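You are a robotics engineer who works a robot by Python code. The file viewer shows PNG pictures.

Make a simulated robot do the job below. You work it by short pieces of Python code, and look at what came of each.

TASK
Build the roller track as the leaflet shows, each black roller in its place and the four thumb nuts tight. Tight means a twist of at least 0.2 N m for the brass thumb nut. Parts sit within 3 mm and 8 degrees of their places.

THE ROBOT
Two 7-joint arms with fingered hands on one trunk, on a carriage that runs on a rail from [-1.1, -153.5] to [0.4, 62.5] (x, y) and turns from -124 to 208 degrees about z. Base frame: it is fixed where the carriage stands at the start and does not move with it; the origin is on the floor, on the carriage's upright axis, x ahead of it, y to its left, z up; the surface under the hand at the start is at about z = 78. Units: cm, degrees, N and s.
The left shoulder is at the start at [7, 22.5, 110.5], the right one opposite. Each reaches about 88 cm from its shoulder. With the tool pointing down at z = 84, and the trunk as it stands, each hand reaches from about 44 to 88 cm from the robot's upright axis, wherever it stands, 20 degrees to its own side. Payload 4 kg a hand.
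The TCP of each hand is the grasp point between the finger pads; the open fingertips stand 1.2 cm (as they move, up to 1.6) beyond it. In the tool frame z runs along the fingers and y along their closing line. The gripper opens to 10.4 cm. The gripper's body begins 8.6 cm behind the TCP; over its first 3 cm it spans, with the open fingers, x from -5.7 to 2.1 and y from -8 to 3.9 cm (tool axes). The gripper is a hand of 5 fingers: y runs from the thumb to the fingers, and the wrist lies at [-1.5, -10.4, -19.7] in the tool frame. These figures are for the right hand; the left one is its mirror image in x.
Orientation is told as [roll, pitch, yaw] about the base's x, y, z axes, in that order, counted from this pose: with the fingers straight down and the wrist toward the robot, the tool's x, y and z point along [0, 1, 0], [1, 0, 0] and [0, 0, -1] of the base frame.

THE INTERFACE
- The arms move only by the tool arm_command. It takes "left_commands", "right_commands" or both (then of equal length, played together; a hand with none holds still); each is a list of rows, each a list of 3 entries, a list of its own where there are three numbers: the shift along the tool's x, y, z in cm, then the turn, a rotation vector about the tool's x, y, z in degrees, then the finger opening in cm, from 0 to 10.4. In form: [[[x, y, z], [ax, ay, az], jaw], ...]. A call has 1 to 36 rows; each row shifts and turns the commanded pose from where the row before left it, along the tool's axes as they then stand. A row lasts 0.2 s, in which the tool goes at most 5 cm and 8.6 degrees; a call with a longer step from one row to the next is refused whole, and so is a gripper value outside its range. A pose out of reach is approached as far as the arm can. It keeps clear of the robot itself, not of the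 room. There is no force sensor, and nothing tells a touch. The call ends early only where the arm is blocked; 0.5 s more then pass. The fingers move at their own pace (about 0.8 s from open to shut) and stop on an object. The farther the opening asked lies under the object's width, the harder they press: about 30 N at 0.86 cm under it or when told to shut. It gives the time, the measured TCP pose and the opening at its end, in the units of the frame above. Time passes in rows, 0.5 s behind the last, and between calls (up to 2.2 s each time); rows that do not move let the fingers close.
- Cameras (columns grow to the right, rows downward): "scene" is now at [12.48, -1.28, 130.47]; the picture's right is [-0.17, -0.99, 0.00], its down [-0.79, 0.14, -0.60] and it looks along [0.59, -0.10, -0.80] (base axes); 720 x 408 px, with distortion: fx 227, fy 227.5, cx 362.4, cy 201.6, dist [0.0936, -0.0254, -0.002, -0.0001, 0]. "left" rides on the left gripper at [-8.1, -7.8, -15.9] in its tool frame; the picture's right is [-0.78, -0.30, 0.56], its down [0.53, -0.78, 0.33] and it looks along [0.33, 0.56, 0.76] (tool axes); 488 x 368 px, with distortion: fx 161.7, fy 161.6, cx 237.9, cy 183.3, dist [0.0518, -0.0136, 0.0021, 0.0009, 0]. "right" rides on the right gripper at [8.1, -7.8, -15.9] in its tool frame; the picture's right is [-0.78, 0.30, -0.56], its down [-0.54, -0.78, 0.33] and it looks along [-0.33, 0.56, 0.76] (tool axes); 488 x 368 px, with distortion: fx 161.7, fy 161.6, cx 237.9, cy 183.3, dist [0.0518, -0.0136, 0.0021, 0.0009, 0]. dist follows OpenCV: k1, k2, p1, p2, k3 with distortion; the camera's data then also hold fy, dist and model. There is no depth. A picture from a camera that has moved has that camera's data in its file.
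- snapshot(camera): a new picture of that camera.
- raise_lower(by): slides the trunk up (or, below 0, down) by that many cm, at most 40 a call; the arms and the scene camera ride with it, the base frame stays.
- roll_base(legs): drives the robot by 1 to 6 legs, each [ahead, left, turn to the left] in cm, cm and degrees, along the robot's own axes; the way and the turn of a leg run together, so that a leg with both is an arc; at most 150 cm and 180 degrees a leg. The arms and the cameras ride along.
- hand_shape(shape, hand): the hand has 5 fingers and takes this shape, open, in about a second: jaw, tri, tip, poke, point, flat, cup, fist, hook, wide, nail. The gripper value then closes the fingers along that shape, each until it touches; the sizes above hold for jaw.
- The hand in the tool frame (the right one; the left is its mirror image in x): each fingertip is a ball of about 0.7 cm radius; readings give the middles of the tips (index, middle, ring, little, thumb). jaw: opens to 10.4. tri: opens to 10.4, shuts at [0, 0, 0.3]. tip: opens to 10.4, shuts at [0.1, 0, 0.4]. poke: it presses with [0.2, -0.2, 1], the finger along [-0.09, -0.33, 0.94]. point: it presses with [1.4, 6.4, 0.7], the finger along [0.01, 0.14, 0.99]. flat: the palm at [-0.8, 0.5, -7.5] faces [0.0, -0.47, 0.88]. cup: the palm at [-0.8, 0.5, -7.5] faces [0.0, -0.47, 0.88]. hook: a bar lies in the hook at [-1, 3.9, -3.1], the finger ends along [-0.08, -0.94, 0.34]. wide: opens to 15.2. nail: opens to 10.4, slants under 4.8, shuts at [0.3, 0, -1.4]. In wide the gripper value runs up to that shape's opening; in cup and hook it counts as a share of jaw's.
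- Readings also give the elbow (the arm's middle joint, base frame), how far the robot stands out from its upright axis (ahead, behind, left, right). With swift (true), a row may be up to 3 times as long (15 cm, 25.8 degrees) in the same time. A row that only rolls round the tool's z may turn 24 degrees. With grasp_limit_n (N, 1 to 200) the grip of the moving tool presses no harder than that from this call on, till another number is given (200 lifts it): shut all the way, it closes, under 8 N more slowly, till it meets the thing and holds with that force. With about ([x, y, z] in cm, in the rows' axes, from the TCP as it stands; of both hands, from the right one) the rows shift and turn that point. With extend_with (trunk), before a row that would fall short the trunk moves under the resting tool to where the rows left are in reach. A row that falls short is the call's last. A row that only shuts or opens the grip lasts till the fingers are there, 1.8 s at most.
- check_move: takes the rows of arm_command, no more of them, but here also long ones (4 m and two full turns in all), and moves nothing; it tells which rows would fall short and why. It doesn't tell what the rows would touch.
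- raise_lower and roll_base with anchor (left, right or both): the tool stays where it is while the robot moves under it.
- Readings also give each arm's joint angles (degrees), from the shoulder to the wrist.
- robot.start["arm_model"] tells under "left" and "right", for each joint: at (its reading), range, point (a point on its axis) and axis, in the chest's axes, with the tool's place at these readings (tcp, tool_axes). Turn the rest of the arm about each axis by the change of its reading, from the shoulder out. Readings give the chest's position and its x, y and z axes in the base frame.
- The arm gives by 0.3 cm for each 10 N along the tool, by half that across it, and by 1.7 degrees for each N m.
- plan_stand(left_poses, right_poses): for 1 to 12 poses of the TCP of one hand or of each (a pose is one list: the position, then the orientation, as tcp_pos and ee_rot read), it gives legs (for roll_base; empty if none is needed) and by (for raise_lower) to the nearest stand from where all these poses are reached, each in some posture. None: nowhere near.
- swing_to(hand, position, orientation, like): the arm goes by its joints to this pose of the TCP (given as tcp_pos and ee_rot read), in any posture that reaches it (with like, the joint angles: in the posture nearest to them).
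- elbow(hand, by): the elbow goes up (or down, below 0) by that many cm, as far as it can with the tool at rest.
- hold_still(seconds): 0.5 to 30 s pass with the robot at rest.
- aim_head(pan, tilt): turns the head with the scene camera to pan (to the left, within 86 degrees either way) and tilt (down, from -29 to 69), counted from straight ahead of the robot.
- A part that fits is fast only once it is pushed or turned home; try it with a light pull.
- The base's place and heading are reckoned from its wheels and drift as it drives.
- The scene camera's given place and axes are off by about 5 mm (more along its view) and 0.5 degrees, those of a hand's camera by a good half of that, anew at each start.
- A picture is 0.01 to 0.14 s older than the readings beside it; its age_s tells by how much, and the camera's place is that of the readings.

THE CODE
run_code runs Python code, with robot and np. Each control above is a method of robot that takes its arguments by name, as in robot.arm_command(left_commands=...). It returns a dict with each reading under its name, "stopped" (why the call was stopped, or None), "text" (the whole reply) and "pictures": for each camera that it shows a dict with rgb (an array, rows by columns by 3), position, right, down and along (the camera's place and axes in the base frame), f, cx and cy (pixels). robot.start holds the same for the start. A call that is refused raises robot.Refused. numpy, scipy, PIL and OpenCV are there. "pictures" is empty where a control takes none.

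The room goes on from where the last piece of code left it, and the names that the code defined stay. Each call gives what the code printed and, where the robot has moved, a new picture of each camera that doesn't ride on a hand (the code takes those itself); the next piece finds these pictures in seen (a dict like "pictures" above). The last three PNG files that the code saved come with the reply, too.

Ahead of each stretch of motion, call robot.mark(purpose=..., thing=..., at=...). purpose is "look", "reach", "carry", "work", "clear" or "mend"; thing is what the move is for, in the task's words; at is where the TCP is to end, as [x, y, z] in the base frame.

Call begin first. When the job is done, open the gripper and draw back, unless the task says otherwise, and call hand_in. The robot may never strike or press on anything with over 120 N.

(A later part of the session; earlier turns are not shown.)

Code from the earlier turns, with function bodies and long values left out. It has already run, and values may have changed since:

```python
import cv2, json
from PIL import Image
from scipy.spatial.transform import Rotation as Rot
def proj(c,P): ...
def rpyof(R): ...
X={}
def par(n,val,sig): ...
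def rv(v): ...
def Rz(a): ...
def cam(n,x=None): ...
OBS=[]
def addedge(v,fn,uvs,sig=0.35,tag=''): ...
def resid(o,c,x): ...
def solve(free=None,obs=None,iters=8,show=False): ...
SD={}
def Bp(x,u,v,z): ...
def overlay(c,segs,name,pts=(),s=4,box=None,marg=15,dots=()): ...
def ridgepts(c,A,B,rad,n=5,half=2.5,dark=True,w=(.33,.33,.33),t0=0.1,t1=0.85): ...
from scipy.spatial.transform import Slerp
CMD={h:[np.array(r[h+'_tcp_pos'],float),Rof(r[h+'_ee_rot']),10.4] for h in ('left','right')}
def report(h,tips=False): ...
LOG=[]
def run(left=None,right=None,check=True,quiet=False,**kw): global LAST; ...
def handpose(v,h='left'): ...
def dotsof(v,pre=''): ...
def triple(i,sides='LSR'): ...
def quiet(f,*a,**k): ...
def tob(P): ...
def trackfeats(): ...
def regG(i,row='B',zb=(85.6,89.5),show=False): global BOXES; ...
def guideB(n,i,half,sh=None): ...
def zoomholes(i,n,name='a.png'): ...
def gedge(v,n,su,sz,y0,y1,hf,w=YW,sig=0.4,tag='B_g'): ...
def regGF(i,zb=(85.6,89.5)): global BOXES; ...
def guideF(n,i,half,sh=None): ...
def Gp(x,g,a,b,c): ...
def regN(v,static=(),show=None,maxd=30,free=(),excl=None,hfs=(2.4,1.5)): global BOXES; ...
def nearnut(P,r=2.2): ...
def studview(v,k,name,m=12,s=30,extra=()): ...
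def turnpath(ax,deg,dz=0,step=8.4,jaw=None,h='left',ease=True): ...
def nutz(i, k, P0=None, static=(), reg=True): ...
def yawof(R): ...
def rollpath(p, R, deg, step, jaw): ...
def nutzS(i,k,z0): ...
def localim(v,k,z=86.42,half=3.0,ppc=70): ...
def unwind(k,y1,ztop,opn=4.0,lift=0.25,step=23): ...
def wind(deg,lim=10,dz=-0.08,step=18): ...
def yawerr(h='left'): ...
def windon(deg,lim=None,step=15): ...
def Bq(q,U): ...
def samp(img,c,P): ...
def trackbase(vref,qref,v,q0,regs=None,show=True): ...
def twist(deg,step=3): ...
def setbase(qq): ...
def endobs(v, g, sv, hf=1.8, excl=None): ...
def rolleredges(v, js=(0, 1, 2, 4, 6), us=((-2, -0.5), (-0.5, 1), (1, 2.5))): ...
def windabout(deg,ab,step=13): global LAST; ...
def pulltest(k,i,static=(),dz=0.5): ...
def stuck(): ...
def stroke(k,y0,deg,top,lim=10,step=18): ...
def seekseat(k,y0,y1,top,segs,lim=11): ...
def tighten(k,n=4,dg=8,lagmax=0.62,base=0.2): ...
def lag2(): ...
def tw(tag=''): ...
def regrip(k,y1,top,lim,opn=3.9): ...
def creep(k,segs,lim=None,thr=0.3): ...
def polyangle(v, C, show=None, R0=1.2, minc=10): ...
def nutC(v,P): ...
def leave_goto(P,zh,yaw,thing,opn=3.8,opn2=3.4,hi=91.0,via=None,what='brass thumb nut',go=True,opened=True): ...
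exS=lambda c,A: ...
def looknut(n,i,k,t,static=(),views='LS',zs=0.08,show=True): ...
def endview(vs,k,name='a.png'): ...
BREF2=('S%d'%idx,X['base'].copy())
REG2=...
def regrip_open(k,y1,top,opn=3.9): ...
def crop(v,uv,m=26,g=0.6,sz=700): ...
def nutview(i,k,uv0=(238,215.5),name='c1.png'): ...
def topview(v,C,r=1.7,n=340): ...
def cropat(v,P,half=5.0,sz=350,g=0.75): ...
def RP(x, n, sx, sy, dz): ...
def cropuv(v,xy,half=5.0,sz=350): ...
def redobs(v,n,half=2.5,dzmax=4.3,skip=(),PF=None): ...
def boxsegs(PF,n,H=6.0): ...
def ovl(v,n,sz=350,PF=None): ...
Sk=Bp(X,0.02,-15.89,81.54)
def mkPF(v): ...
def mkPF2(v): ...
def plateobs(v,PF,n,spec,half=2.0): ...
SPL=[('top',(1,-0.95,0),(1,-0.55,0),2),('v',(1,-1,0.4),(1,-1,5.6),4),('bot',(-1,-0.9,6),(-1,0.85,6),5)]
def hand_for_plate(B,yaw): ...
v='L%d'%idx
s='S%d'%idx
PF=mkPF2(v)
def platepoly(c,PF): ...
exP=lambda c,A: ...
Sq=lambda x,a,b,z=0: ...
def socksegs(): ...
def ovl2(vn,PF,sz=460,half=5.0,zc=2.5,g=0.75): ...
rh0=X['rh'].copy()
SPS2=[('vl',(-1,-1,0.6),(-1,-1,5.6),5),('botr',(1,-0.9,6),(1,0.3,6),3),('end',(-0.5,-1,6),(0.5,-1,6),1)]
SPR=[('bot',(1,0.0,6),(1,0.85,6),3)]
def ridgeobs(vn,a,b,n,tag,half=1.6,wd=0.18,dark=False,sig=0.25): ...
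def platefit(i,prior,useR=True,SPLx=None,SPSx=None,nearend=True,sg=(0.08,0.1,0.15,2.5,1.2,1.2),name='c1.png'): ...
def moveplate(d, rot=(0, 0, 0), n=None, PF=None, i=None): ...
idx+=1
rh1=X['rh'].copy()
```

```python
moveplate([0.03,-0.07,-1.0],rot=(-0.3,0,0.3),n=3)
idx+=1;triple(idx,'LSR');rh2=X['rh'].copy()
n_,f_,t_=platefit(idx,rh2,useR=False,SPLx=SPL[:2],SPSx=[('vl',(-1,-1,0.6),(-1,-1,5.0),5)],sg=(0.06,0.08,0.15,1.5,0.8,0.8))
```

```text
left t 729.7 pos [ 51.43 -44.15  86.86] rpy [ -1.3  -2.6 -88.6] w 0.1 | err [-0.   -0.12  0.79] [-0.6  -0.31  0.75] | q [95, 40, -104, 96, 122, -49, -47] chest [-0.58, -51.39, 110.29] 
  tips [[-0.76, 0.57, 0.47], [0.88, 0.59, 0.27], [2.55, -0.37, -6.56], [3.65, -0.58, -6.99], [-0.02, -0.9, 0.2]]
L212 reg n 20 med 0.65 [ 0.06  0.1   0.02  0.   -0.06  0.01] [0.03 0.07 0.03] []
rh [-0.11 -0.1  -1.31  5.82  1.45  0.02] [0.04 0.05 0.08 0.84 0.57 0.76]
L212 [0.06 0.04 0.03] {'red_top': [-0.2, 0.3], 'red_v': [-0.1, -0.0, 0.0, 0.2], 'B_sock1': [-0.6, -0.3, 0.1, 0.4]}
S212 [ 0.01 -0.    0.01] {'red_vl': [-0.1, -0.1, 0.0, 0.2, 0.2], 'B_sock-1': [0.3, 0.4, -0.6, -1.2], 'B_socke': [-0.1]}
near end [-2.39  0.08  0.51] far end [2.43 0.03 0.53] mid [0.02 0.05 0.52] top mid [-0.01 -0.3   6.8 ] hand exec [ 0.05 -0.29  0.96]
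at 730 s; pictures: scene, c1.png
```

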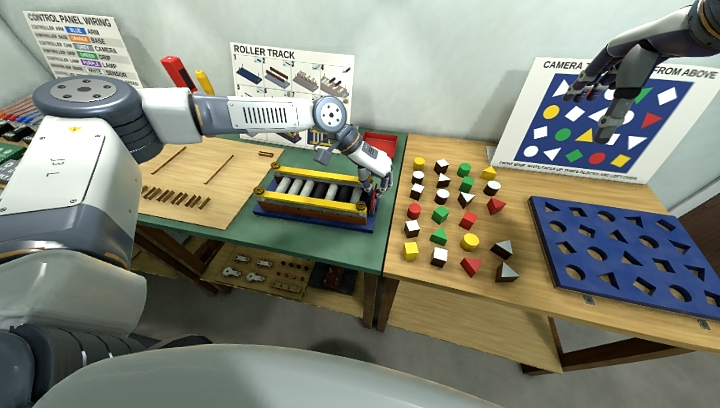

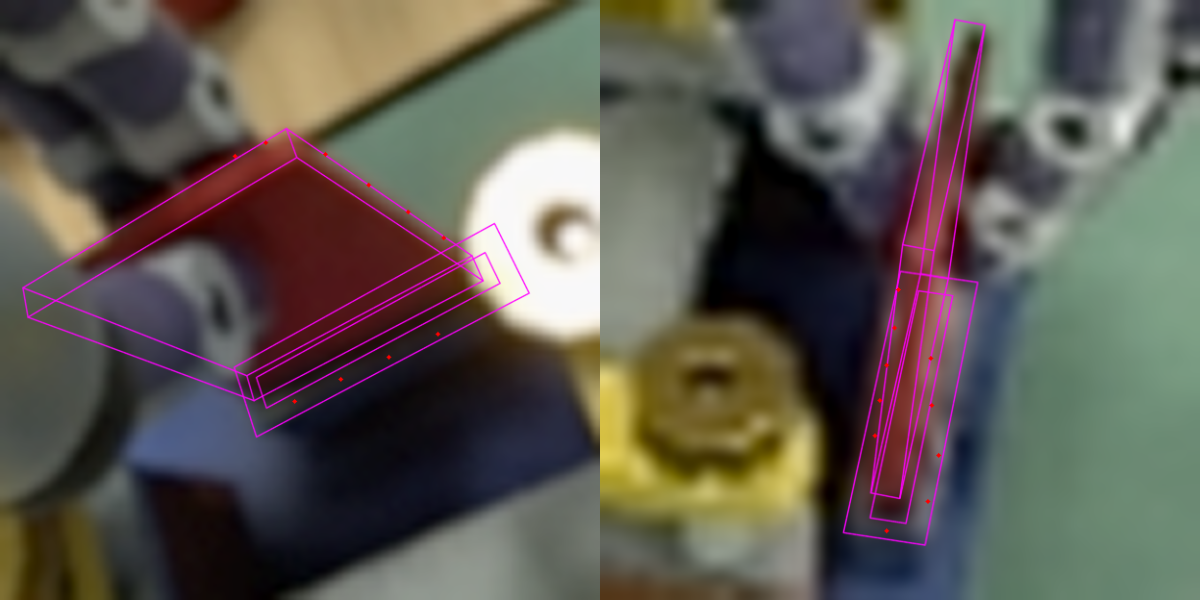

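```python
def planview(vn,z,ur=(-3.6,3.6),vr=(-1.6,1.6),ppc=100,g=0.7,gain=1.0):
    c=cam(vn);us=np.arange(ur[1],ur[0],-1/ppc);vs=np.arange(vr[1],vr[0],-1/ppc);uu,vv=np.meshgrid(us,vs,indexing='ij')
    Q=Bq(X['base'],np.c_[uu.ravel()+0.02,vv.ravel()-15.89,np.full(uu.size,z)]);uv=proj(c,Q).reshape(uu.shape+(2,)).astype(np.float32)
    a=cv2.remap(c['rgb'],uv[...,0],uv[...,1],cv2.INTER_CUBIC);a=(255*np.clip(gain*a/255.,0,1)**g).astype(np.uint8).copy()
    for v0 in (-0.3,0.3):
        x=int((vr[1]-v0)*ppc);a[:25,x]=(255,255,0);a[-25:,x]=(255,255,0)
    for u0 in (-2.5,2.5):
        y=int((ur[1]-u0)*ppc);a[y,:25]=(255,255,0);a[y,-25:]=(255,255,0)
    cv2.putText(a,vn,(4,50),0,0.55,(255,255,0),1);return a
Image.fromarray(np.hstack([planview(a,81.54,ppc=85) for a in ('S185','S210','S211','S212','R212')])).save('c1.png')
Image.fromarray(np.hstack([planview(a,81.54,ppc=85,gain=g_) for a,g_ in (('L210',2),('L211',2.5),('L212',2.5),('R210',1),('R211',1))])).save('c2.png')
```

```text
at 730 s; pictures: c1.png, c2.png
```

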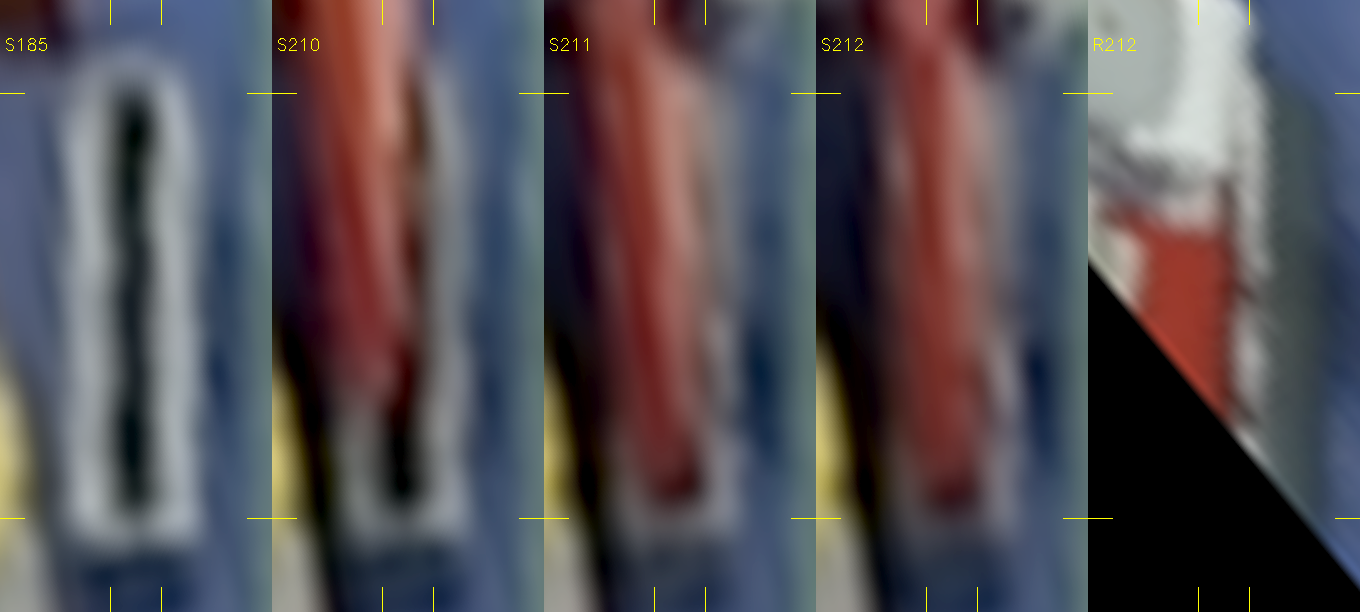

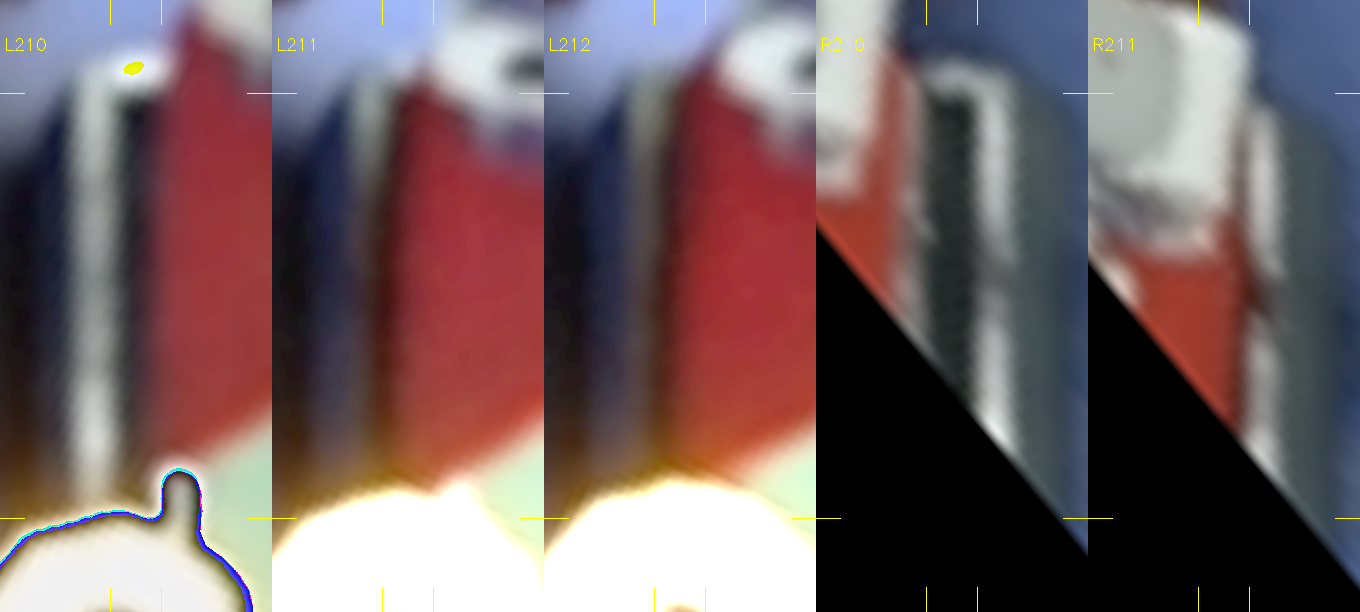

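```python
robot.mark(purpose='mend',thing='red end stop',at=[51.3,-44.0,87.2])
p0,R0=CMD['left'][0].copy(),CMD['left'][1];r=X['rh'];t=r[:3]+rv(r[3:])@np.array([0,0,6.3]);B=p0+R0@t
R1=rv([0,0,1.8])@R0
run([(p0+[0,0,0.5],R0,0),(p0+[0,0,0.95],R0,0),(B+[-0.15,0,1.2]-R1@t,R1,0)],quiet=True);report('left',True)
idx+=1;triple(idx,'LSR');rh3=X['rh'].copy()
par('rH',[6.5],[0.12])
n_,f_,t_=platefit(idx,(rh3+rh2)/2,sg=(0.1,0.1,0.15,2.5,1.5,2.0))
Image.fromarray(np.hstack([planview(a+str(idx),81.54,ppc=85,gain=g_) for a,g_ in (('L',2.5),('S',1),('R',1))])).save('c2.png')
```

```text
left t 730.7 pos [ 51.3  -44.16  87.18] rpy [ -1.5  -2.3 -87.1] w 0.12 | err [-0.   -0.13 -0.09] [-0.3  -0.11  0.44] | q [96, 40, -104, 97, 121, -48, -44] chest [-0.43, -51.4, 110.28] 
  tips [[-0.76, 0.57, 0.47], [0.79, 0.62, 0.36], [2.55, -0.37, -6.56], [3.65, -0.58, -6.99], [-0.05, -0.79, 0.23]]
L213 reg n 21 med 0.64 [ 0.    0.01  0.02 -0.   -0.06  0.01] [0.03 0.07 0.03] []
rh [-0.09 -0.04 -1.15  4.79  0.77  2.54] [0.04 0.05 0.06 0.47 0.66 0.93]
L213 [ 0.01 -0.12  0.02] {'red_top': [0.0, 0.2], 'red_v': [-0.1, 0.1, 0.0, 0.2], 'red_bot': [0.2, -0.1, -0.1], 'B_sock1': [-0.5, -0.3, 0.1, 0.3], 'B_socke': [0.7]}
S213 [ 0.01 -0.01  0.  ] {'red_vl': [0.1, 0.1, 0.2, 0.4, 0.3], 'red_botr': [0.4, 0.2, 0.0], 'red_end': [0.4], 'B_sock-1': [0.2, 0.2, -0.8, 0.1], 'B_socke': [0.3]}
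R213 [ 0.01 -0.   -0.  ] {'red_bot': [-0.0, 0.3], 'B_sock-1': [-0.0, -0.1, -0.1]}
near end [-2.58 -0.04  0.46] far end [ 2.23 -0.18  0.4 ] mid [-0.17 -0.11  0.43] top mid [-0.1  -0.38  6.92] hand exec [ 0.07 -0.3   0.04]
at 731 s; pictures: scene, c1.png, c2.png
```

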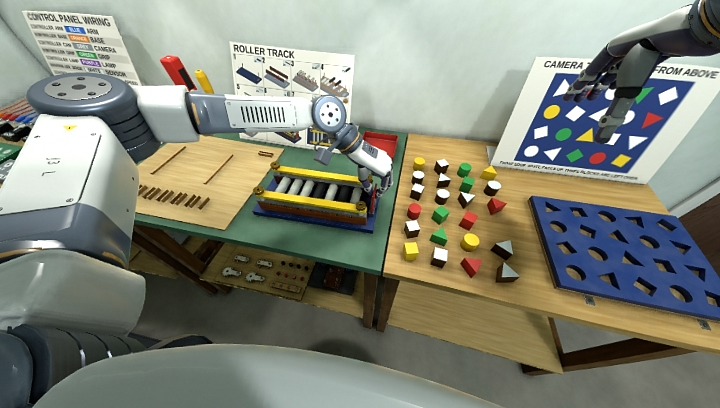

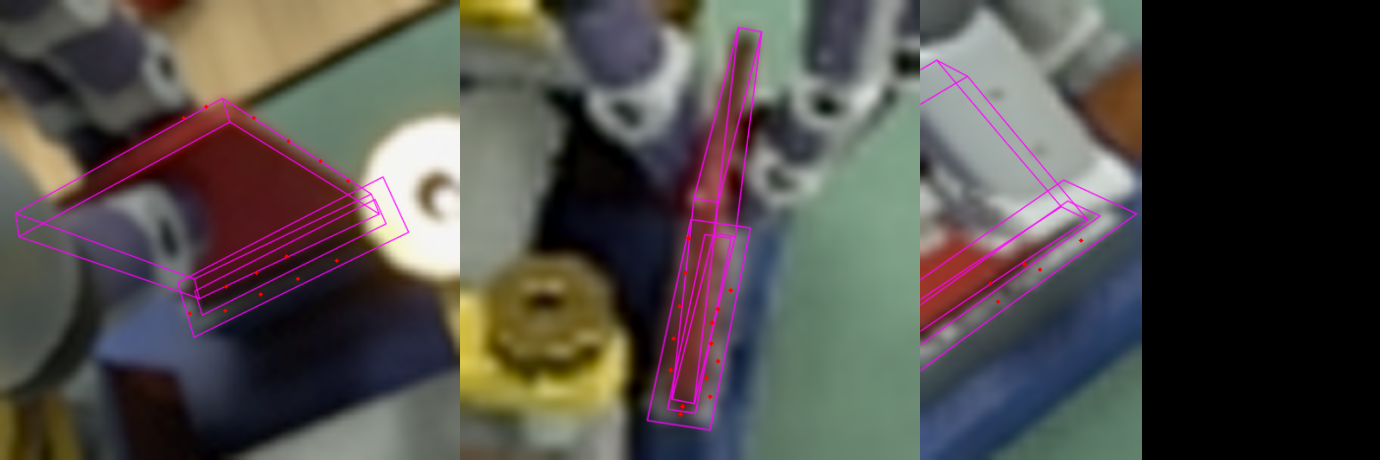

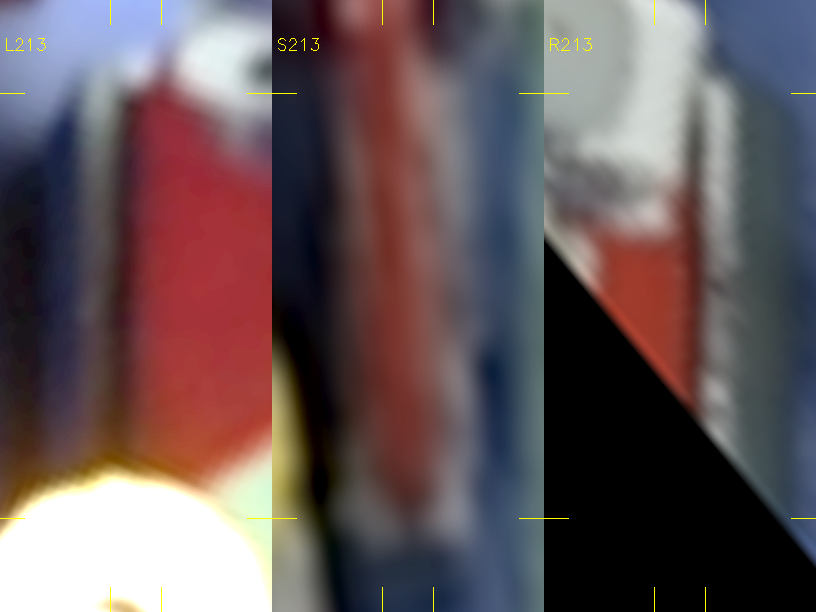

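```python
def moveplate(d,rot=(0,0,0),n=None,m=None):
    p0,R0=CMD['left'][0].copy(),CMD['left'][1];r=X['rh'];t=r[:3]+rv(r[3:])@np.array([0,0,X['rH'][0]]);B=p0+R0@t;d=np.array(d,float)
    n=n or max(1,int(np.ceil(abs(d[2])/0.45)));m=m or min(2,n);ps=[]
    for j in range(1,n+1):
        f=min(1,j/m);R1=rv(np.array(rot)*f)@R0;ps.append((B+np.r_[d[:2]*f,d[2]*j/n]-R1@t,R1,0))
    run(ps,quiet=True);report('left',True)
moveplate([0.27,0.11,0.15],rot=(-2.0,-6.0,0.6),n=3,m=3)
idx+=1;triple(idx,'LSR');rh4=X['rh'].copy()
n_,f_,t_=platefit(idx,rh4,sg=(0.05,0.06,0.08,1.0,0.8,1.0))
Image.fromarray(np.hstack([planview(a+str(idx),81.54,ppc=85,gain=g_) for a,g_ in (('L',2.5),('S',1),('R',1))])).save('c2.png')
```

```text
left t 731.8 pos [ 51.   -43.97  87.45] rpy [  4.1  -4.4 -86.8] w 0.11 | err [-0.01 -0.24  0.03] [-0.15  0.2   0.45] | q [96, 44, -105, 103, 116, -42, -43] chest [-0.4, -51.41, 110.29] 
  tips [[-0.76, 0.57, 0.47], [0.77, 0.63, 0.44], [2.55, -0.37, -6.56], [3.65, -0.58, -6.99], [-0.05, -0.79, 0.23]]
L214 reg n 20 med 0.55 [ 0.02  0.03  0.03  0.   -0.05 -0.01] [0.03 0.07 0.04] []
rh [-0.09 -0.01 -1.16  4.83  0.4   2.37] [0.03 0.03 0.04 0.34 0.57 0.63]
L214 [0.03 0.04 0.03] {'red_top': [-0.0, 0.4], 'red_v': [-0.2, 0.2, 0.2], 'red_bot': [0.4, 0.2, -0.1, -0.4], 'B_sock1': [-0.9, -0.2, 0.1, 0.4], 'B_socke': [0.6]}
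S214 [0. 0. 0.] {'red_vl': [0.1, 0.1, 0.2, 0.3, 0.4], 'red_botr': [0.4, 0.1, -0.1], 'red_end': [0.1], 'B_sock-1': [0.0, 0.2, 0.1, 0.1], 'B_socke': [0.2]}
R214 [ 0.02 -0.02 -0.  ] {'red_bot': [0.0, 0.1, 0.1], 'B_sock-1': [-0.0, -0.1, -0.1], 'B_socke': [-0.0]}
near end [-2.34  0.06  0.5 ] far end [ 2.46 -0.01  0.89] mid [0.06 0.03 0.7 ] top mid [-0.46 -0.04  7.18] hand exec [ 0.11 -0.26  0.14]
at 732 s; pictures: scene, c1.png, c2.png
```

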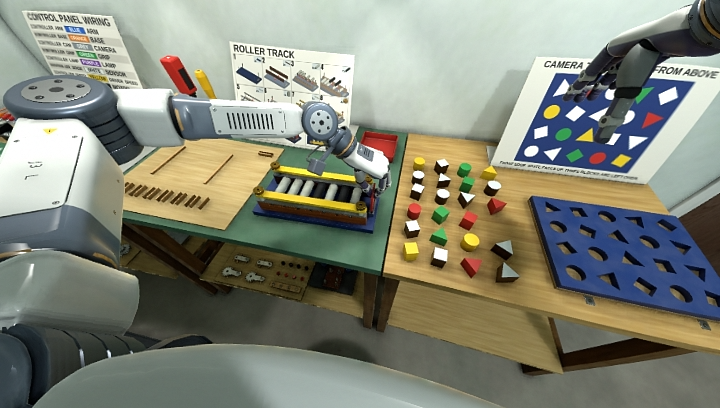

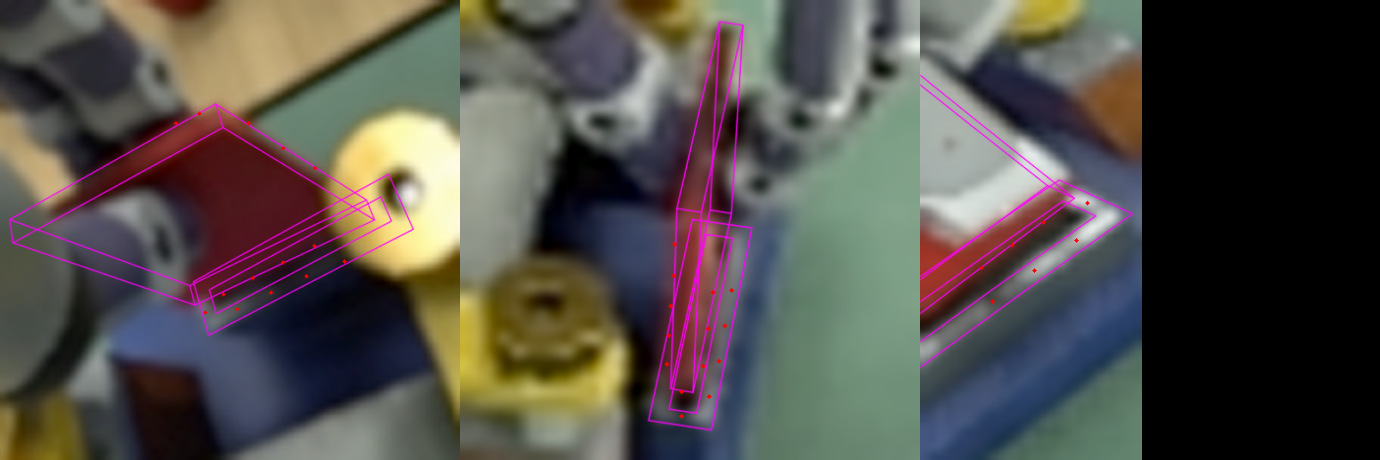

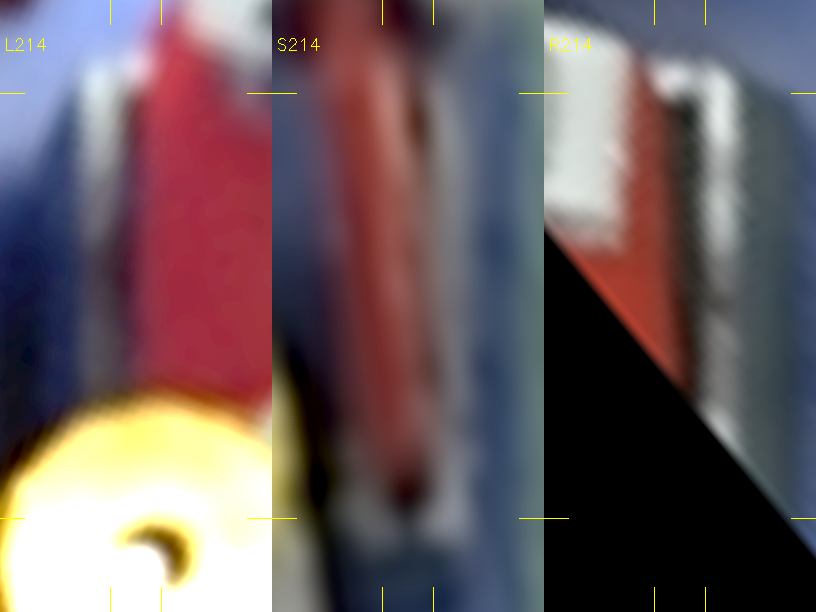

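```python
robot.mark(purpose='carry',thing='red end stop',at=[51.3,-44.0,85.4])
moveplate([0.02,-0.02,-0.8],n=3)
idx+=1;triple(idx,'LSR');rh5=X['rh'].copy()
n_,f_,t_=platefit(idx,rh5,SPLx=SPL[:2],SPSx=[('vl',(-1,-1,0.6),(-1,-1,5.0),5)],useR=False,sg=(0.05,0.06,0.08,1.0,0.8,1.0))
Image.fromarray(np.hstack([planview(a+str(idx),81.54,ppc=85,gain=g_) for a,g_ in (('L',2.5),('S',1),('R',1))])).save('c2.png')
```

```text
left t 732.9 pos [ 50.96 -44.    87.12] rpy [  4.4  -4.6 -86.8] w 0.08 | err [-0.07 -0.25  0.5 ] [-0.33 -0.11  0.47] | q [96, 43, -105, 102, 116, -41, -43] chest [-0.43, -51.34, 110.54] 
  tips [[-0.76, 0.57, 0.47], [0.84, 0.55, 0.41], [2.55, -0.37, -6.56], [3.65, -0.58, -6.99], [-0.05, -0.79, 0.23]]
L215 reg n 19 med 0.57 [ 0.05 -0.06  0.06  0.01 -0.02 -0.01] [0.02 0.07 0.04] []
rh [-0.09  0.02 -1.27  5.52 -0.21  2.41] [0.03 0.04 0.06 0.72 0.71 0.89]
L215 [ 0.05 -0.1   0.07] {'red_top': [0.0, 0.4], 'red_v': [0.3, -0.2], 'B_sock1': [-1.0, -0.7, 0.4], 'B_socke': [0.2]}
S215 [-0.01  0.01 -0.01] {'red_vl': [0.1, 0.1, 0.1, 0.1, 0.1], 'B_sock-1': [-0.0, 0.2, 0.3], 'B_socke': [0.1]}
near end [-2.31  0.09  0.17] far end [2.49 0.03 0.53] mid [0.09 0.06 0.35] top mid [-0.4  -0.05  6.83] hand exec [ 0.16 -0.24  0.49]
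at 733 s; pictures: scene, c1.png, c2.png
```

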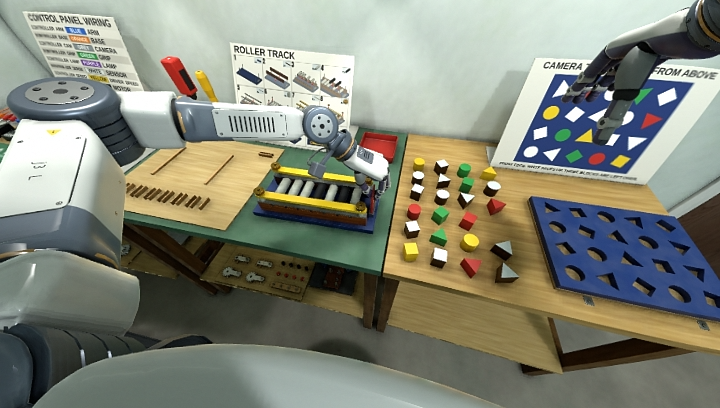

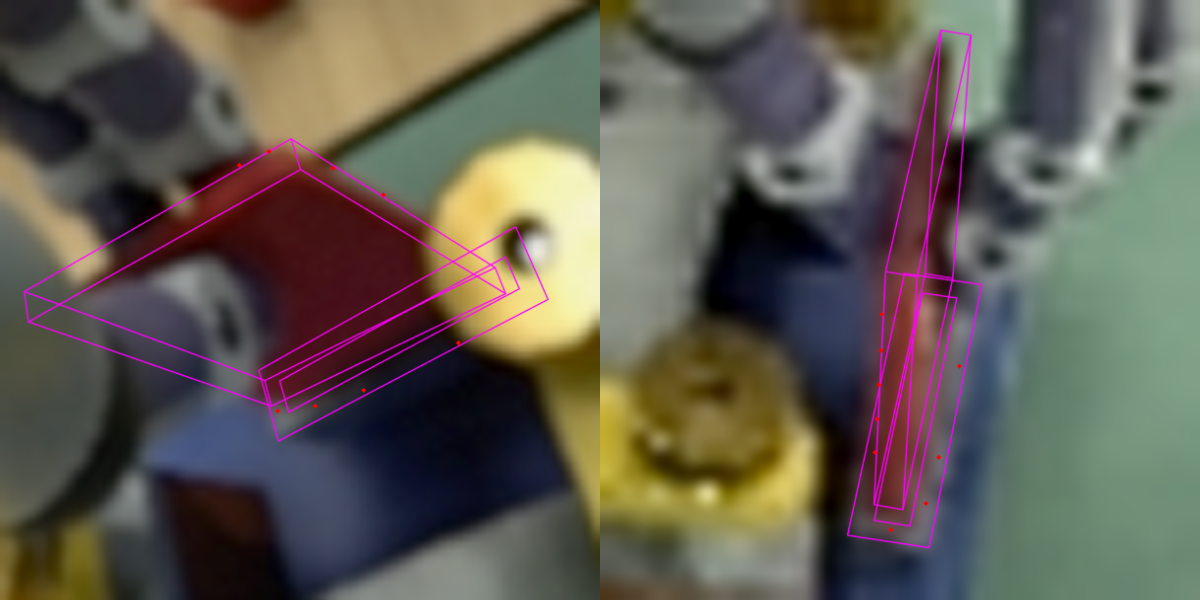

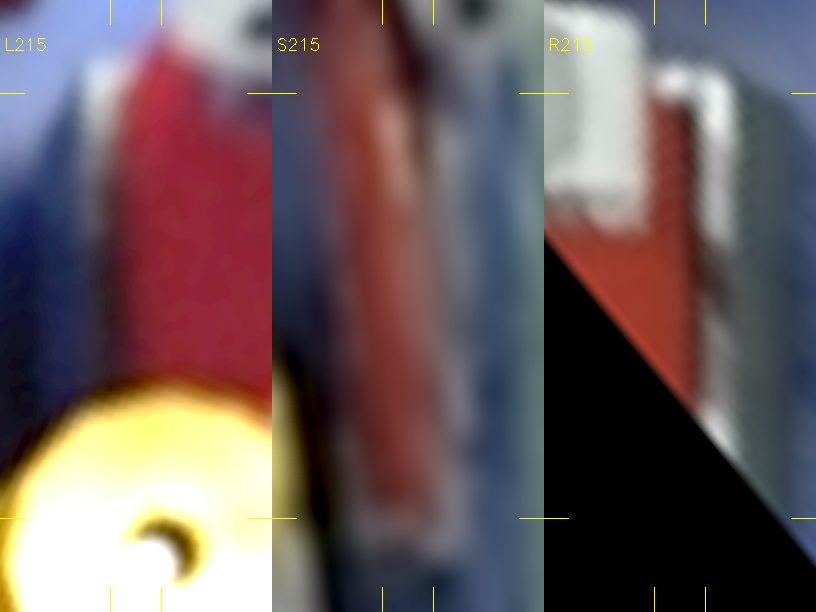

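```python
robot.mark(purpose='mend',thing='red end stop',at=[51.3,-44.0,86.7])
p0,R0=CMD['left'][0].copy(),CMD['left'][1];du=Rz(X['base'][2])@np.array([0.3,0,0])
run([(p0+[0,0,0.45],R0,0),(p0+du*0.6+[0,0,0.7],R0,0),(p0+du+[0,0,0.6],R0,0),(p0+du+[0,0,0.3],R0,0),(p0+du+[0,0,0.05],R0,0)],quiet=True);report('left',True)
idx+=1;triple(idx,'LSR');rh6=X['rh'].copy()
n_,f_,t_=platefit(idx,rh6,SPLx=SPL[:2],SPSx=[('vl',(-1,-1,0.6),(-1,-1,5.0),5)],useR=True,sg=(0.05,0.06,0.08,1.0,0.8,1.0))
Image.fromarray(np.hstack([planview(a+str(idx),81.54,ppc=85,gain=g_) for a,g_ in (('L',2.5),('S',1),('R',1))])).save('c2.png')
```

```text
left t 734.3 pos [ 51.27 -43.88  86.82] rpy [  4.2  -4.5 -86.8] w 0.07 | err [-0.06 -0.14  0.15] [-0.24  0.1   0.46] | q [95, 43, -105, 102, 116, -42, -44] chest [-0.47, -51.35, 110.54] 
  tips [[-0.76, 0.57, 0.47], [0.84, 0.55, 0.41], [2.55, -0.37, -6.56], [3.65, -0.58, -6.99], [0.0, -0.93, 0.14]]
L216 reg n 19 med 0.53 [ 0.04 -0.05 -0.01  0.    0.   -0.  ] [0.02 0.07 0.04] []
rh [-0.13 -0.08 -1.25  6.62  0.1   1.37] [0.03 0.04 0.06 0.6  0.7  0.76]
L216 [ 0.03 -0.1   0.02] {'red_top': [-0.4, -0.1], 'red_v': [0.0, -0.3], 'B_sock1': [-0.0, -0.6, 0.1]}
S216 [-0.02  0.03 -0.01] {'red_vl': [0.1, -0.0, -0.2, -0.3, -0.4], 'B_sock-1': [-0.5, -0.3, 0.2], 'B_socke': [0.0]}
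R216 [ 0.05 -0.03 -0.01] {'red_bot': [-0.4, -0.2], 'B_sock-1': [0.2, 0.1, -0.0], 'B_socke': [-0.0]}
near end [-2.22  0.37 -0.07] far end [2.58 0.39 0.29] mid [0.18 0.38 0.11] top mid [-0.3   0.13  6.59] hand exec [-0.02 -0.16  0.23]
at 734 s; pictures: scene, c1.png, c2.png
```

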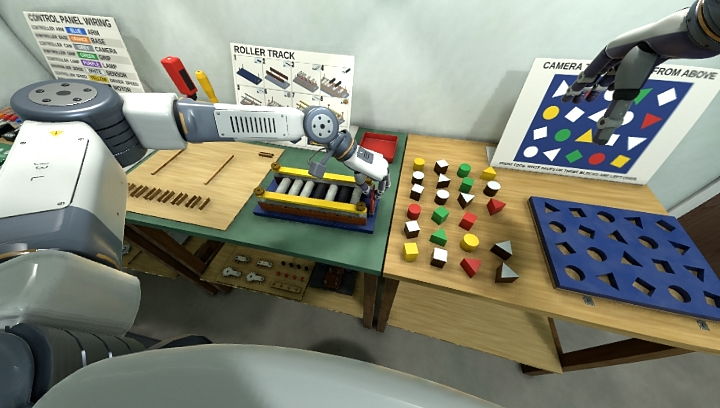

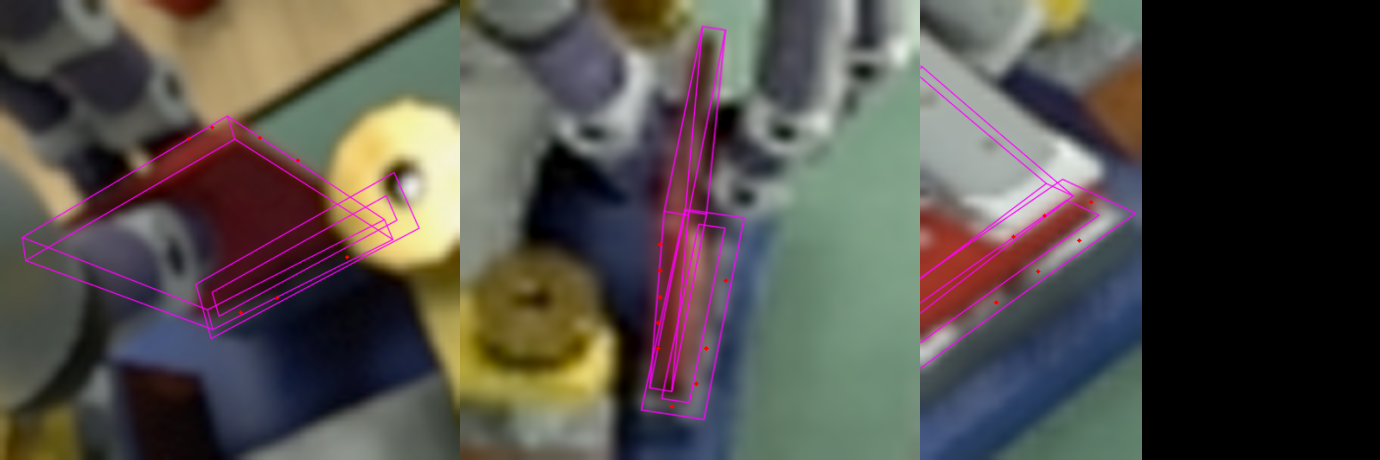

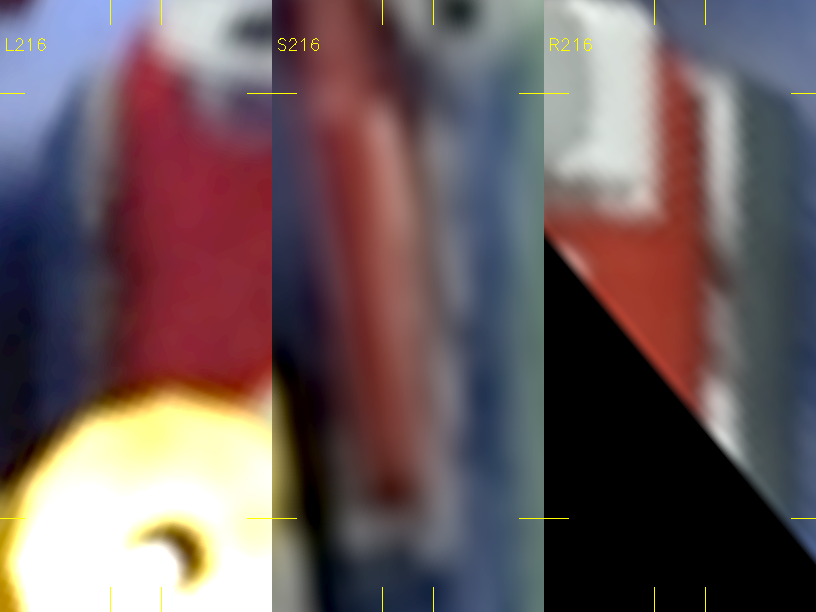

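```python
robot.mark(purpose='carry',thing='red end stop',at=[51.4,-44.0,85.4])
X['rh']=rh6.copy()
p0,R0=CMD['left'][0].copy(),CMD['left'][1];r=X['rh'];tn=r[:3]+rv(r[3:])@np.array([-2.4,0,6.5]);Cn=p0+R0@tn
ub=Rz(X['base'][2])[:,0];vb=Rz(X['base'][2])[:,1];ps=[]
for du_,dz_,an in ((-0.15,0.1,0),(-0.29,0.08,0.3),(-0.3,-0.05,2.2),(-0.3,-0.3,4.3)):
    R1=rv(vb*an)@R0;ps.append((Cn+ub*du_+[0,0,dz_]-R1@tn,R1,0))
run(ps,quiet=True);report('left',True)
idx+=1;triple(idx,'LSR')
n_,f_,t_=platefit(idx,rh6,SPLx=SPL[:2],SPSx=[('vl',(-1,-1,0.6),(-1,-1,5.0),5)],useR=False,sg=(0.08,0.06,0.1,1.5,2,1.0))
Image.fromarray(np.hstack([planview(a+str(idx),81.54,ppc=85,gain=g_) for a,g_ in (('L',2.5),('S',1),('R',1))])).save('c2.png')
```

```text
left t 735.5 pos [ 51.19 -44.    86.67] rpy [  0.3  -4.9 -86.5] w 0.13 | err [-0.24 -0.26  0.47] [-0.69 -0.34  0.47] | q [93, 42, -103, 99, 120, -45, -46] chest [-0.58, -51.52, 110.49] 
  tips [[-0.99, 0.52, 0.28], [0.73, 0.46, 0.29], [2.55, -0.37, -6.56], [3.65, -0.58, -6.99], [-0.05, -0.95, 0.31]]
L217 reg n 17 med 0.4 [ 0.01  0.03  0.08  0.   -0.03 -0.  ] [0.02 0.07 0.04] []
rh [-0.19 -0.02 -1.14  5.4   3.56  2.88] [0.05 0.04 0.07 0.91 1.07 0.91]
L217 [0.01 0.02 0.08] {'red_top': [-0.5, 0.0], 'red_v': [-0.8, -0.2, 0.4]}
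S217 [-0.02 -0.01 -0.01] {'red_vl': [0.1, 0.0, -0.0, -0.0, -0.1], 'B_sock-1': [0.1, 0.0, -0.9], 'B_socke': [0.1]}
near end [-2.24  0.05 -0.3 ] far end [ 2.56 -0.05  0.03] mid [ 0.16  0.   -0.13] top mid [-0.29 -0.06  6.35] hand exec [-0.12 -0.3   0.56]
at 736 s; pictures: scene, c1.png, c2.png
```

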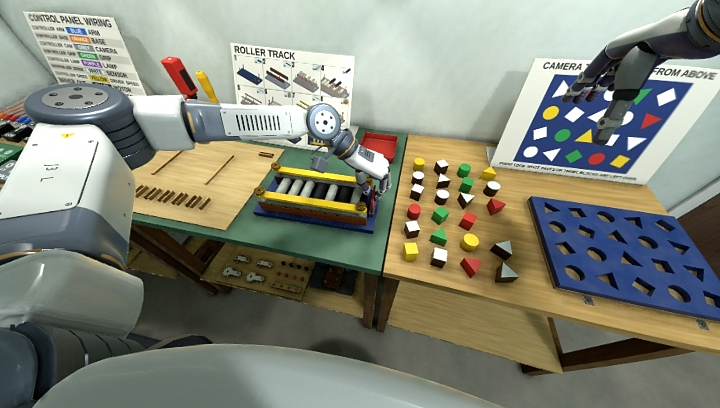

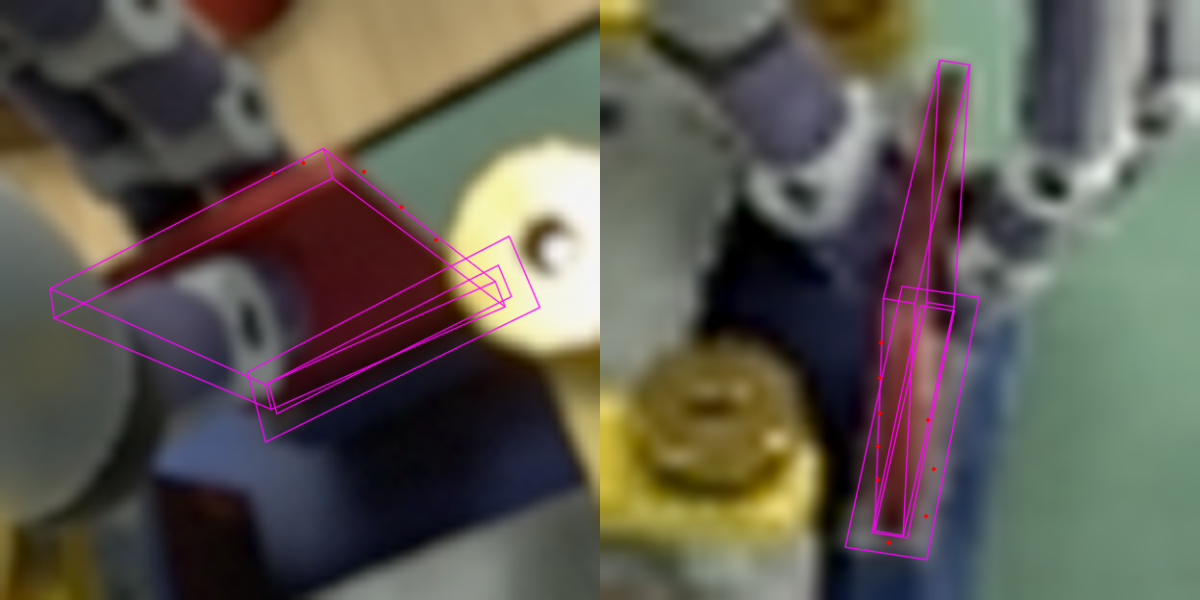

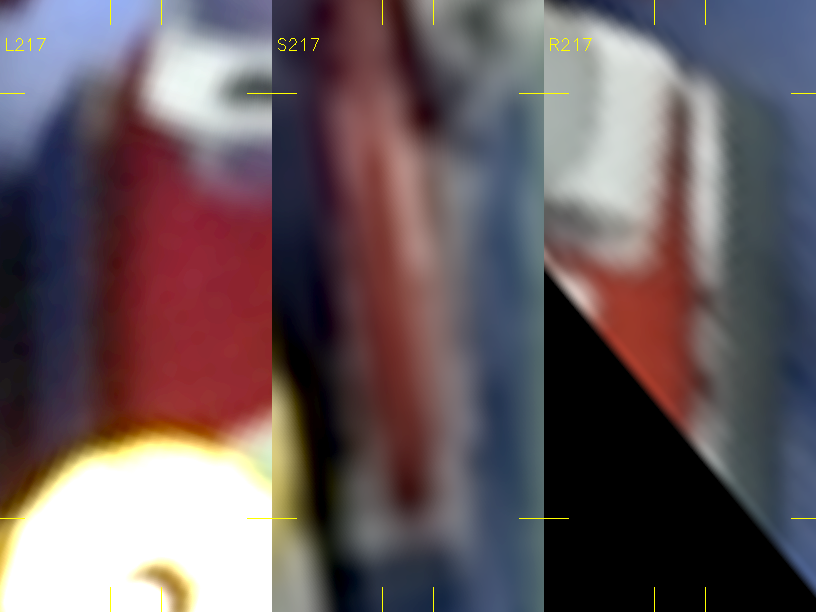

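```python
SPLf=[('top',(1,-0.92,0),(1,-0.5,0),3),('v',(1,-1,0.3),(1,-1,3.6),7)]
for i_ in (214,215,216,217):
    print('---',i_);par('rH',[6.45],[0.1])
    n_,f_,t_=platefit(i_,X['rh'] if i_==217 else rh5,SPLx=SPLf,SPSx=[('vl',(-1,-1,0.6),(-1,-1,5.0),5)],useR=False,sg=(0.15,0.06,0.1,3,6,3.0))
    print('tilt',np.degrees(np.arctan2(f_[2]-n_[2],4.8)))
print(trackbase(*BREF2,'S217',X['base'],regs=REG2))
Image.fromarray(np.hstack([cropat('L%d'%i_,Sk+[0,0,2.5],4.5,450,g=0.55) for i_ in (215,216,217)])).save('c2.png')
```

```text
--- 214
L214 reg n 22 med 0.61 [ 0.03  0.03  0.02  0.01 -0.07 -0.03] [0.03 0.07 0.04] []
rh [-0.14  0.02 -1.21  6.05  0.52  3.05] [0.04 0.05 0.07 0.96 0.92 1.65]
L214 [0.03 0.04 0.02] {'red_top': [-0.3, 0.1, 0.2], 'red_v': [0.0, -0.1, 0.0, 0.1, -0.0, 0.1, -0.0], 'B_sock1': [-0.8, -0.1, 0.0, 0.5], 'B_socke': [0.6]}
S214 [-0.01  0.01 -0.  ] {'red_vl': [0.0, -0.0, 0.0, -0.0, 0.0], 'B_sock-1': [-0.1, 0.1, 0.0, 0.0], 'B_socke': [0.0]}
near end [-2.37  0.2   0.59] far end [2.43 0.08 0.99] mid [0.03 0.14 0.79] top mid [-0.51 -0.06  7.21] hand exec [-0.31 -0.26  1.36]
tilt 4.722456676469421
--- 215
L215 reg n 21 med 0.57 [ 0.04 -0.06  0.05  0.01 -0.05 -0.02] [0.02 0.07 0.04] []
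rh [ 0.    0.01 -1.27  5.93 -4.48  3.44] [0.04 0.05 0.08 0.97 1.02 1.62]
L215 [ 0.05 -0.16  0.06] {'red_top': [-0.1, 0.2, 0.1], 'red_v': [0.1, -0.0, -0.0, -0.0, -0.0, -0.0, 0.1], 'B_sock1': [-0.6, -0.3, 0.7], 'B_socke': [0.2]}
S215 [-0.02  0.01 -0.01] {'red_vl': [0.2, 0.1, 0.0, -0.0, -0.1], 'B_sock-1': [-0.1, 0.1, 0.2], 'B_socke': [0.1]}
near end [-2.7   0.14  0.38] far end [ 2.11 -0.03  0.38] mid [-0.29  0.06  0.38] top mid [-0.3  -0.1   6.83] hand exec [-0.23 -0.32  0.91]
tilt 0.034759168157508354
--- 216
L216 reg n 21 med 0.52 [ 0.04 -0.05 -0.02  0.   -0.03 -0.02] [0.02 0.07 0.04] []
rh [-0.11 -0.   -1.17  4.69  0.69  2.96] [0.04 0.05 0.08 0.96 0.94 1.65]
L216 [ 0.04 -0.12 -0.02] {'red_top': [-0.1, 0.1, 0.0], 'red_v': [-0.0, 0.1, 0.0, -0.1, -0.1, -0.0, 0.1], 'B_sock1': [-0.0, -0.6, 0.2]}
S216 [-0.01  0.01 -0.01] {'red_vl': [0.0, 0.0, -0.0, 0.0, -0.0], 'B_sock-1': [-0.0, 0.1], 'B_socke': [0.1]}
near end [-2.1   0.12 -0.15] far end [2.69 0.01 0.27] mid [0.29 0.06 0.06] top mid [-0.27  0.03  6.49] hand exec [-0.1  -0.18  0.67]
tilt 5.000220230622802
--- 217
L217 reg n 18 med 0.43 [ 0.01  0.03  0.07  0.   -0.05 -0.  ] [0.02 0.07 0.04] []
rh [-0.32  0.   -1.15  5.07  6.1   3.98] [0.04 0.05 0.08 1.08 0.89 1.75]
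L217 [0.01 0.03 0.07] {'red_top': [-0.2, -0.1, 0.2], 'red_v': [-0.1, 0.0, -0.0, -0.0, -0.1, 0.0, 0.1]}
S217 [-0.02 -0.01 -0.01] {'red_vl': [-0.0, -0.0, -0.0, 0.1, -0.0], 'B_sock-1': [0.1, 0.1, -0.8], 'B_socke': [0.1]}
near end [-2.06  0.03 -0.33] far end [ 2.71 -0.15  0.22] mid [ 0.32 -0.06 -0.05] top mid [-0.42 -0.08  6.35] hand exec [-0.12 -0.29  0.55]
tilt 6.570088955781589
S217 base [ 50.71 -28.06   1.87] shift [-0.06 -0.04  0.12] rms [0.26 0.16 0.2  0.29 0.24 0.13 0.13 0.21 0.23]
[ 50.71 -28.06   1.87]
at 736 s; pictures: c1.png, c2.png
```

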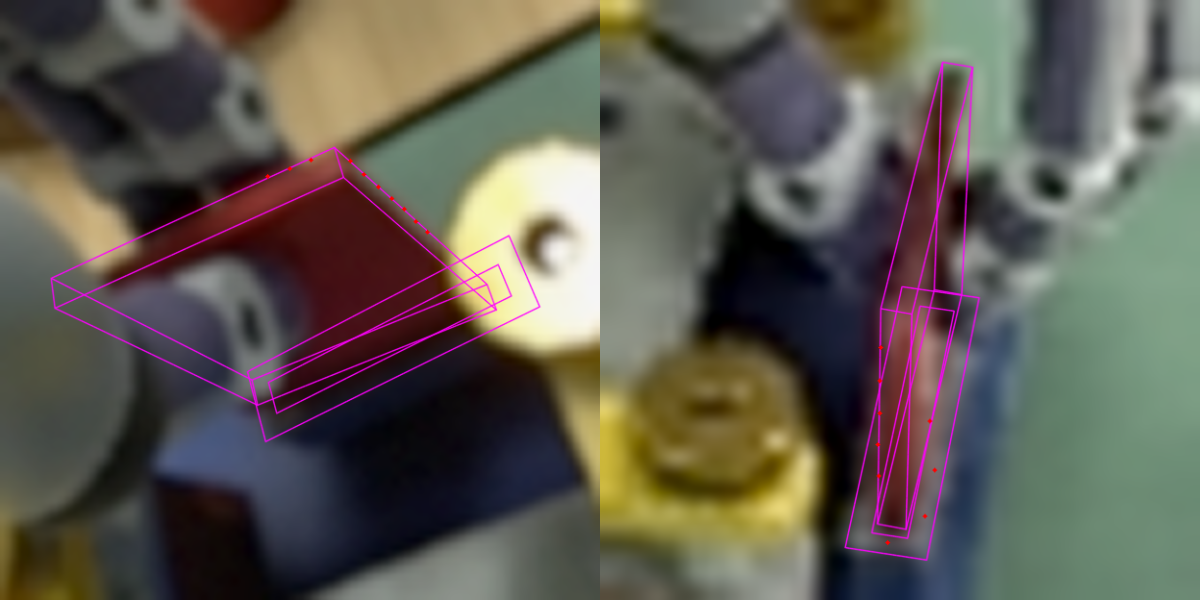

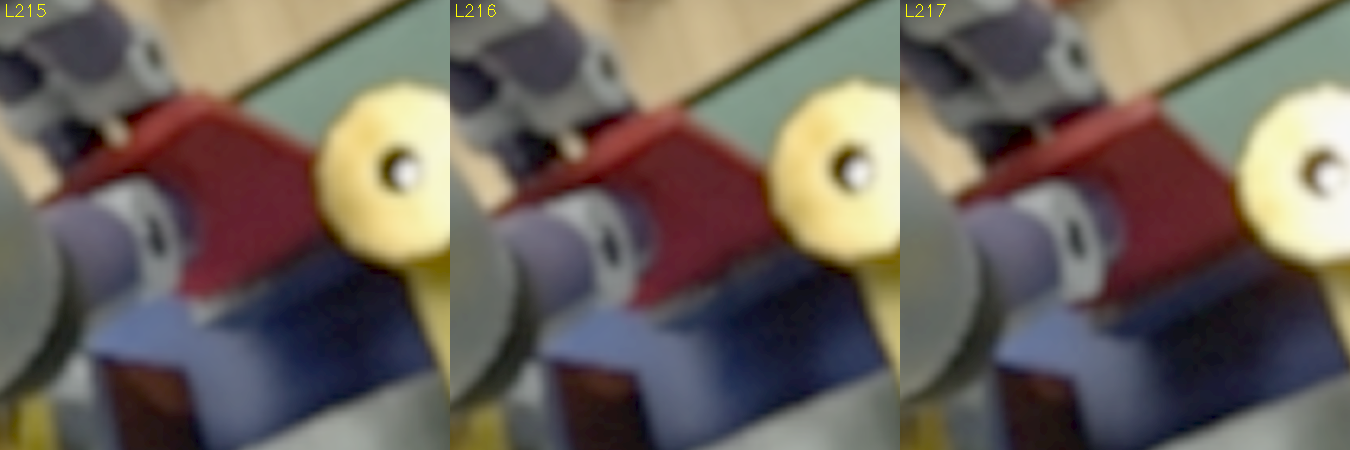

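```python
robot.mark(purpose='mend',thing='red end stop',at=[50.8,-43.9,87.0])
L216=[l for l in LOG if l[0]=='left'][-2];p216,R216=L216[1],L216[2];print(p216,rpyof(R216))
rhN=np.array([-0.12,0.01,-1.19,5.3,0.6,3.0]);X['rh']=rhN.copy();tn=rhN[:3]+rv(rhN[3:])@np.array([-2.4,0,6.45])
Cn=p216+R216@tn;R1=rv(vb*-3.3)@R216;C1=Cn+ub*-0.33+[0,0,0.02];p1=C1-R1@tn
p0,R0=CMD['left'][0].copy(),CMD['left'][1];C0=p0+R0@tn;print(C0,C1)
sl=Slerp([0,1],Rot.from_matrix([R0,R1]));ps=[]
for f in (0.35,0.7,1.0):
    Rf=sl(f).as_matrix();ps.append((C0+(C1-C0)*f-Rf@tn,Rf,0))
run(ps,quiet=True);report('left',True)
idx+=1;triple(idx,'LSR')
n_,f_,t_=platefit(idx,rhN,SPLx=[('top',(1,-0.92,0),(1,-0.5,0),3),('v',(1,-1,0.3),(1,-1,3.0),6)],SPSx=[('vl',(-1,-1,0.6),(-1,-1,5.0),5)],useR=False,sg=(0.15,0.06,0.1,3,6,3.0));print('tilt',np.degrees(np.arctan2(f_[2]-n_[2],4.8)))
Image.fromarray(np.hstack([planview(a+str(idx),81.54,ppc=85,gain=g_) for a,g_ in (('L',2.5),('S',1),('R',1))])).save('c2.png')
```

```text
[ 51.33 -43.74  86.67] [  4.31  -4.26 -87.26]
[ 48.99 -43.55  80.91] [ 48.96 -43.55  81.23]
left t 736.5 pos [ 50.72 -43.81  86.67] rpy [  7.4  -4.5 -87.1] w 0.09 | err [ 0.03 -0.04 -0.13] [-0.21  0.21  0.39] | q [96, 45, -107, 106, 112, -38, -42] chest [-0.54, -51.33, 110.62] 
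  tips [[-0.87, 0.49, 0.27], [0.67, 0.66, 0.28], [2.55, -0.37, -6.56], [3.65, -0.58, -6.99], [-0.05, -0.95, 0.31]]
L218 reg n 22 med 0.57 [ 0.07 -0.06  0.05  0.01 -0.04 -0.04] [0.02 0.06 0.04] []
rh [-0.17  0.01 -1.17  3.74 -0.26  3.88] [0.05 0.05 0.08 1.05 1.68 1.67]
L218 [ 0.07 -0.11  0.06] {'red_top': [-0.2, 0.1, 0.1], 'red_v': [0.0, -0.0, 0.1, -0.1], 'B_sock1': [-0.1, -0.1, 0.1], 'B_socke': [0.8]}
S218 [-0.01  0.   -0.  ] {'red_vl': [-0.0, -0.0, 0.0, -0.0, 0.0], 'B_sock-1': [-0.5, 0.1, 0.1], 'B_socke': [0.0]}
near end [-2.45  0.16 -0.4 ] far end [ 2.32 -0.04  0.22] mid [-0.07  0.06 -0.09] top mid [-0.88  0.13  6.31] hand exec [ 0.14 -0.06 -0.09]
tilt 7.265508921434745
at 737 s; pictures: scene, c1.png, c2.png
```

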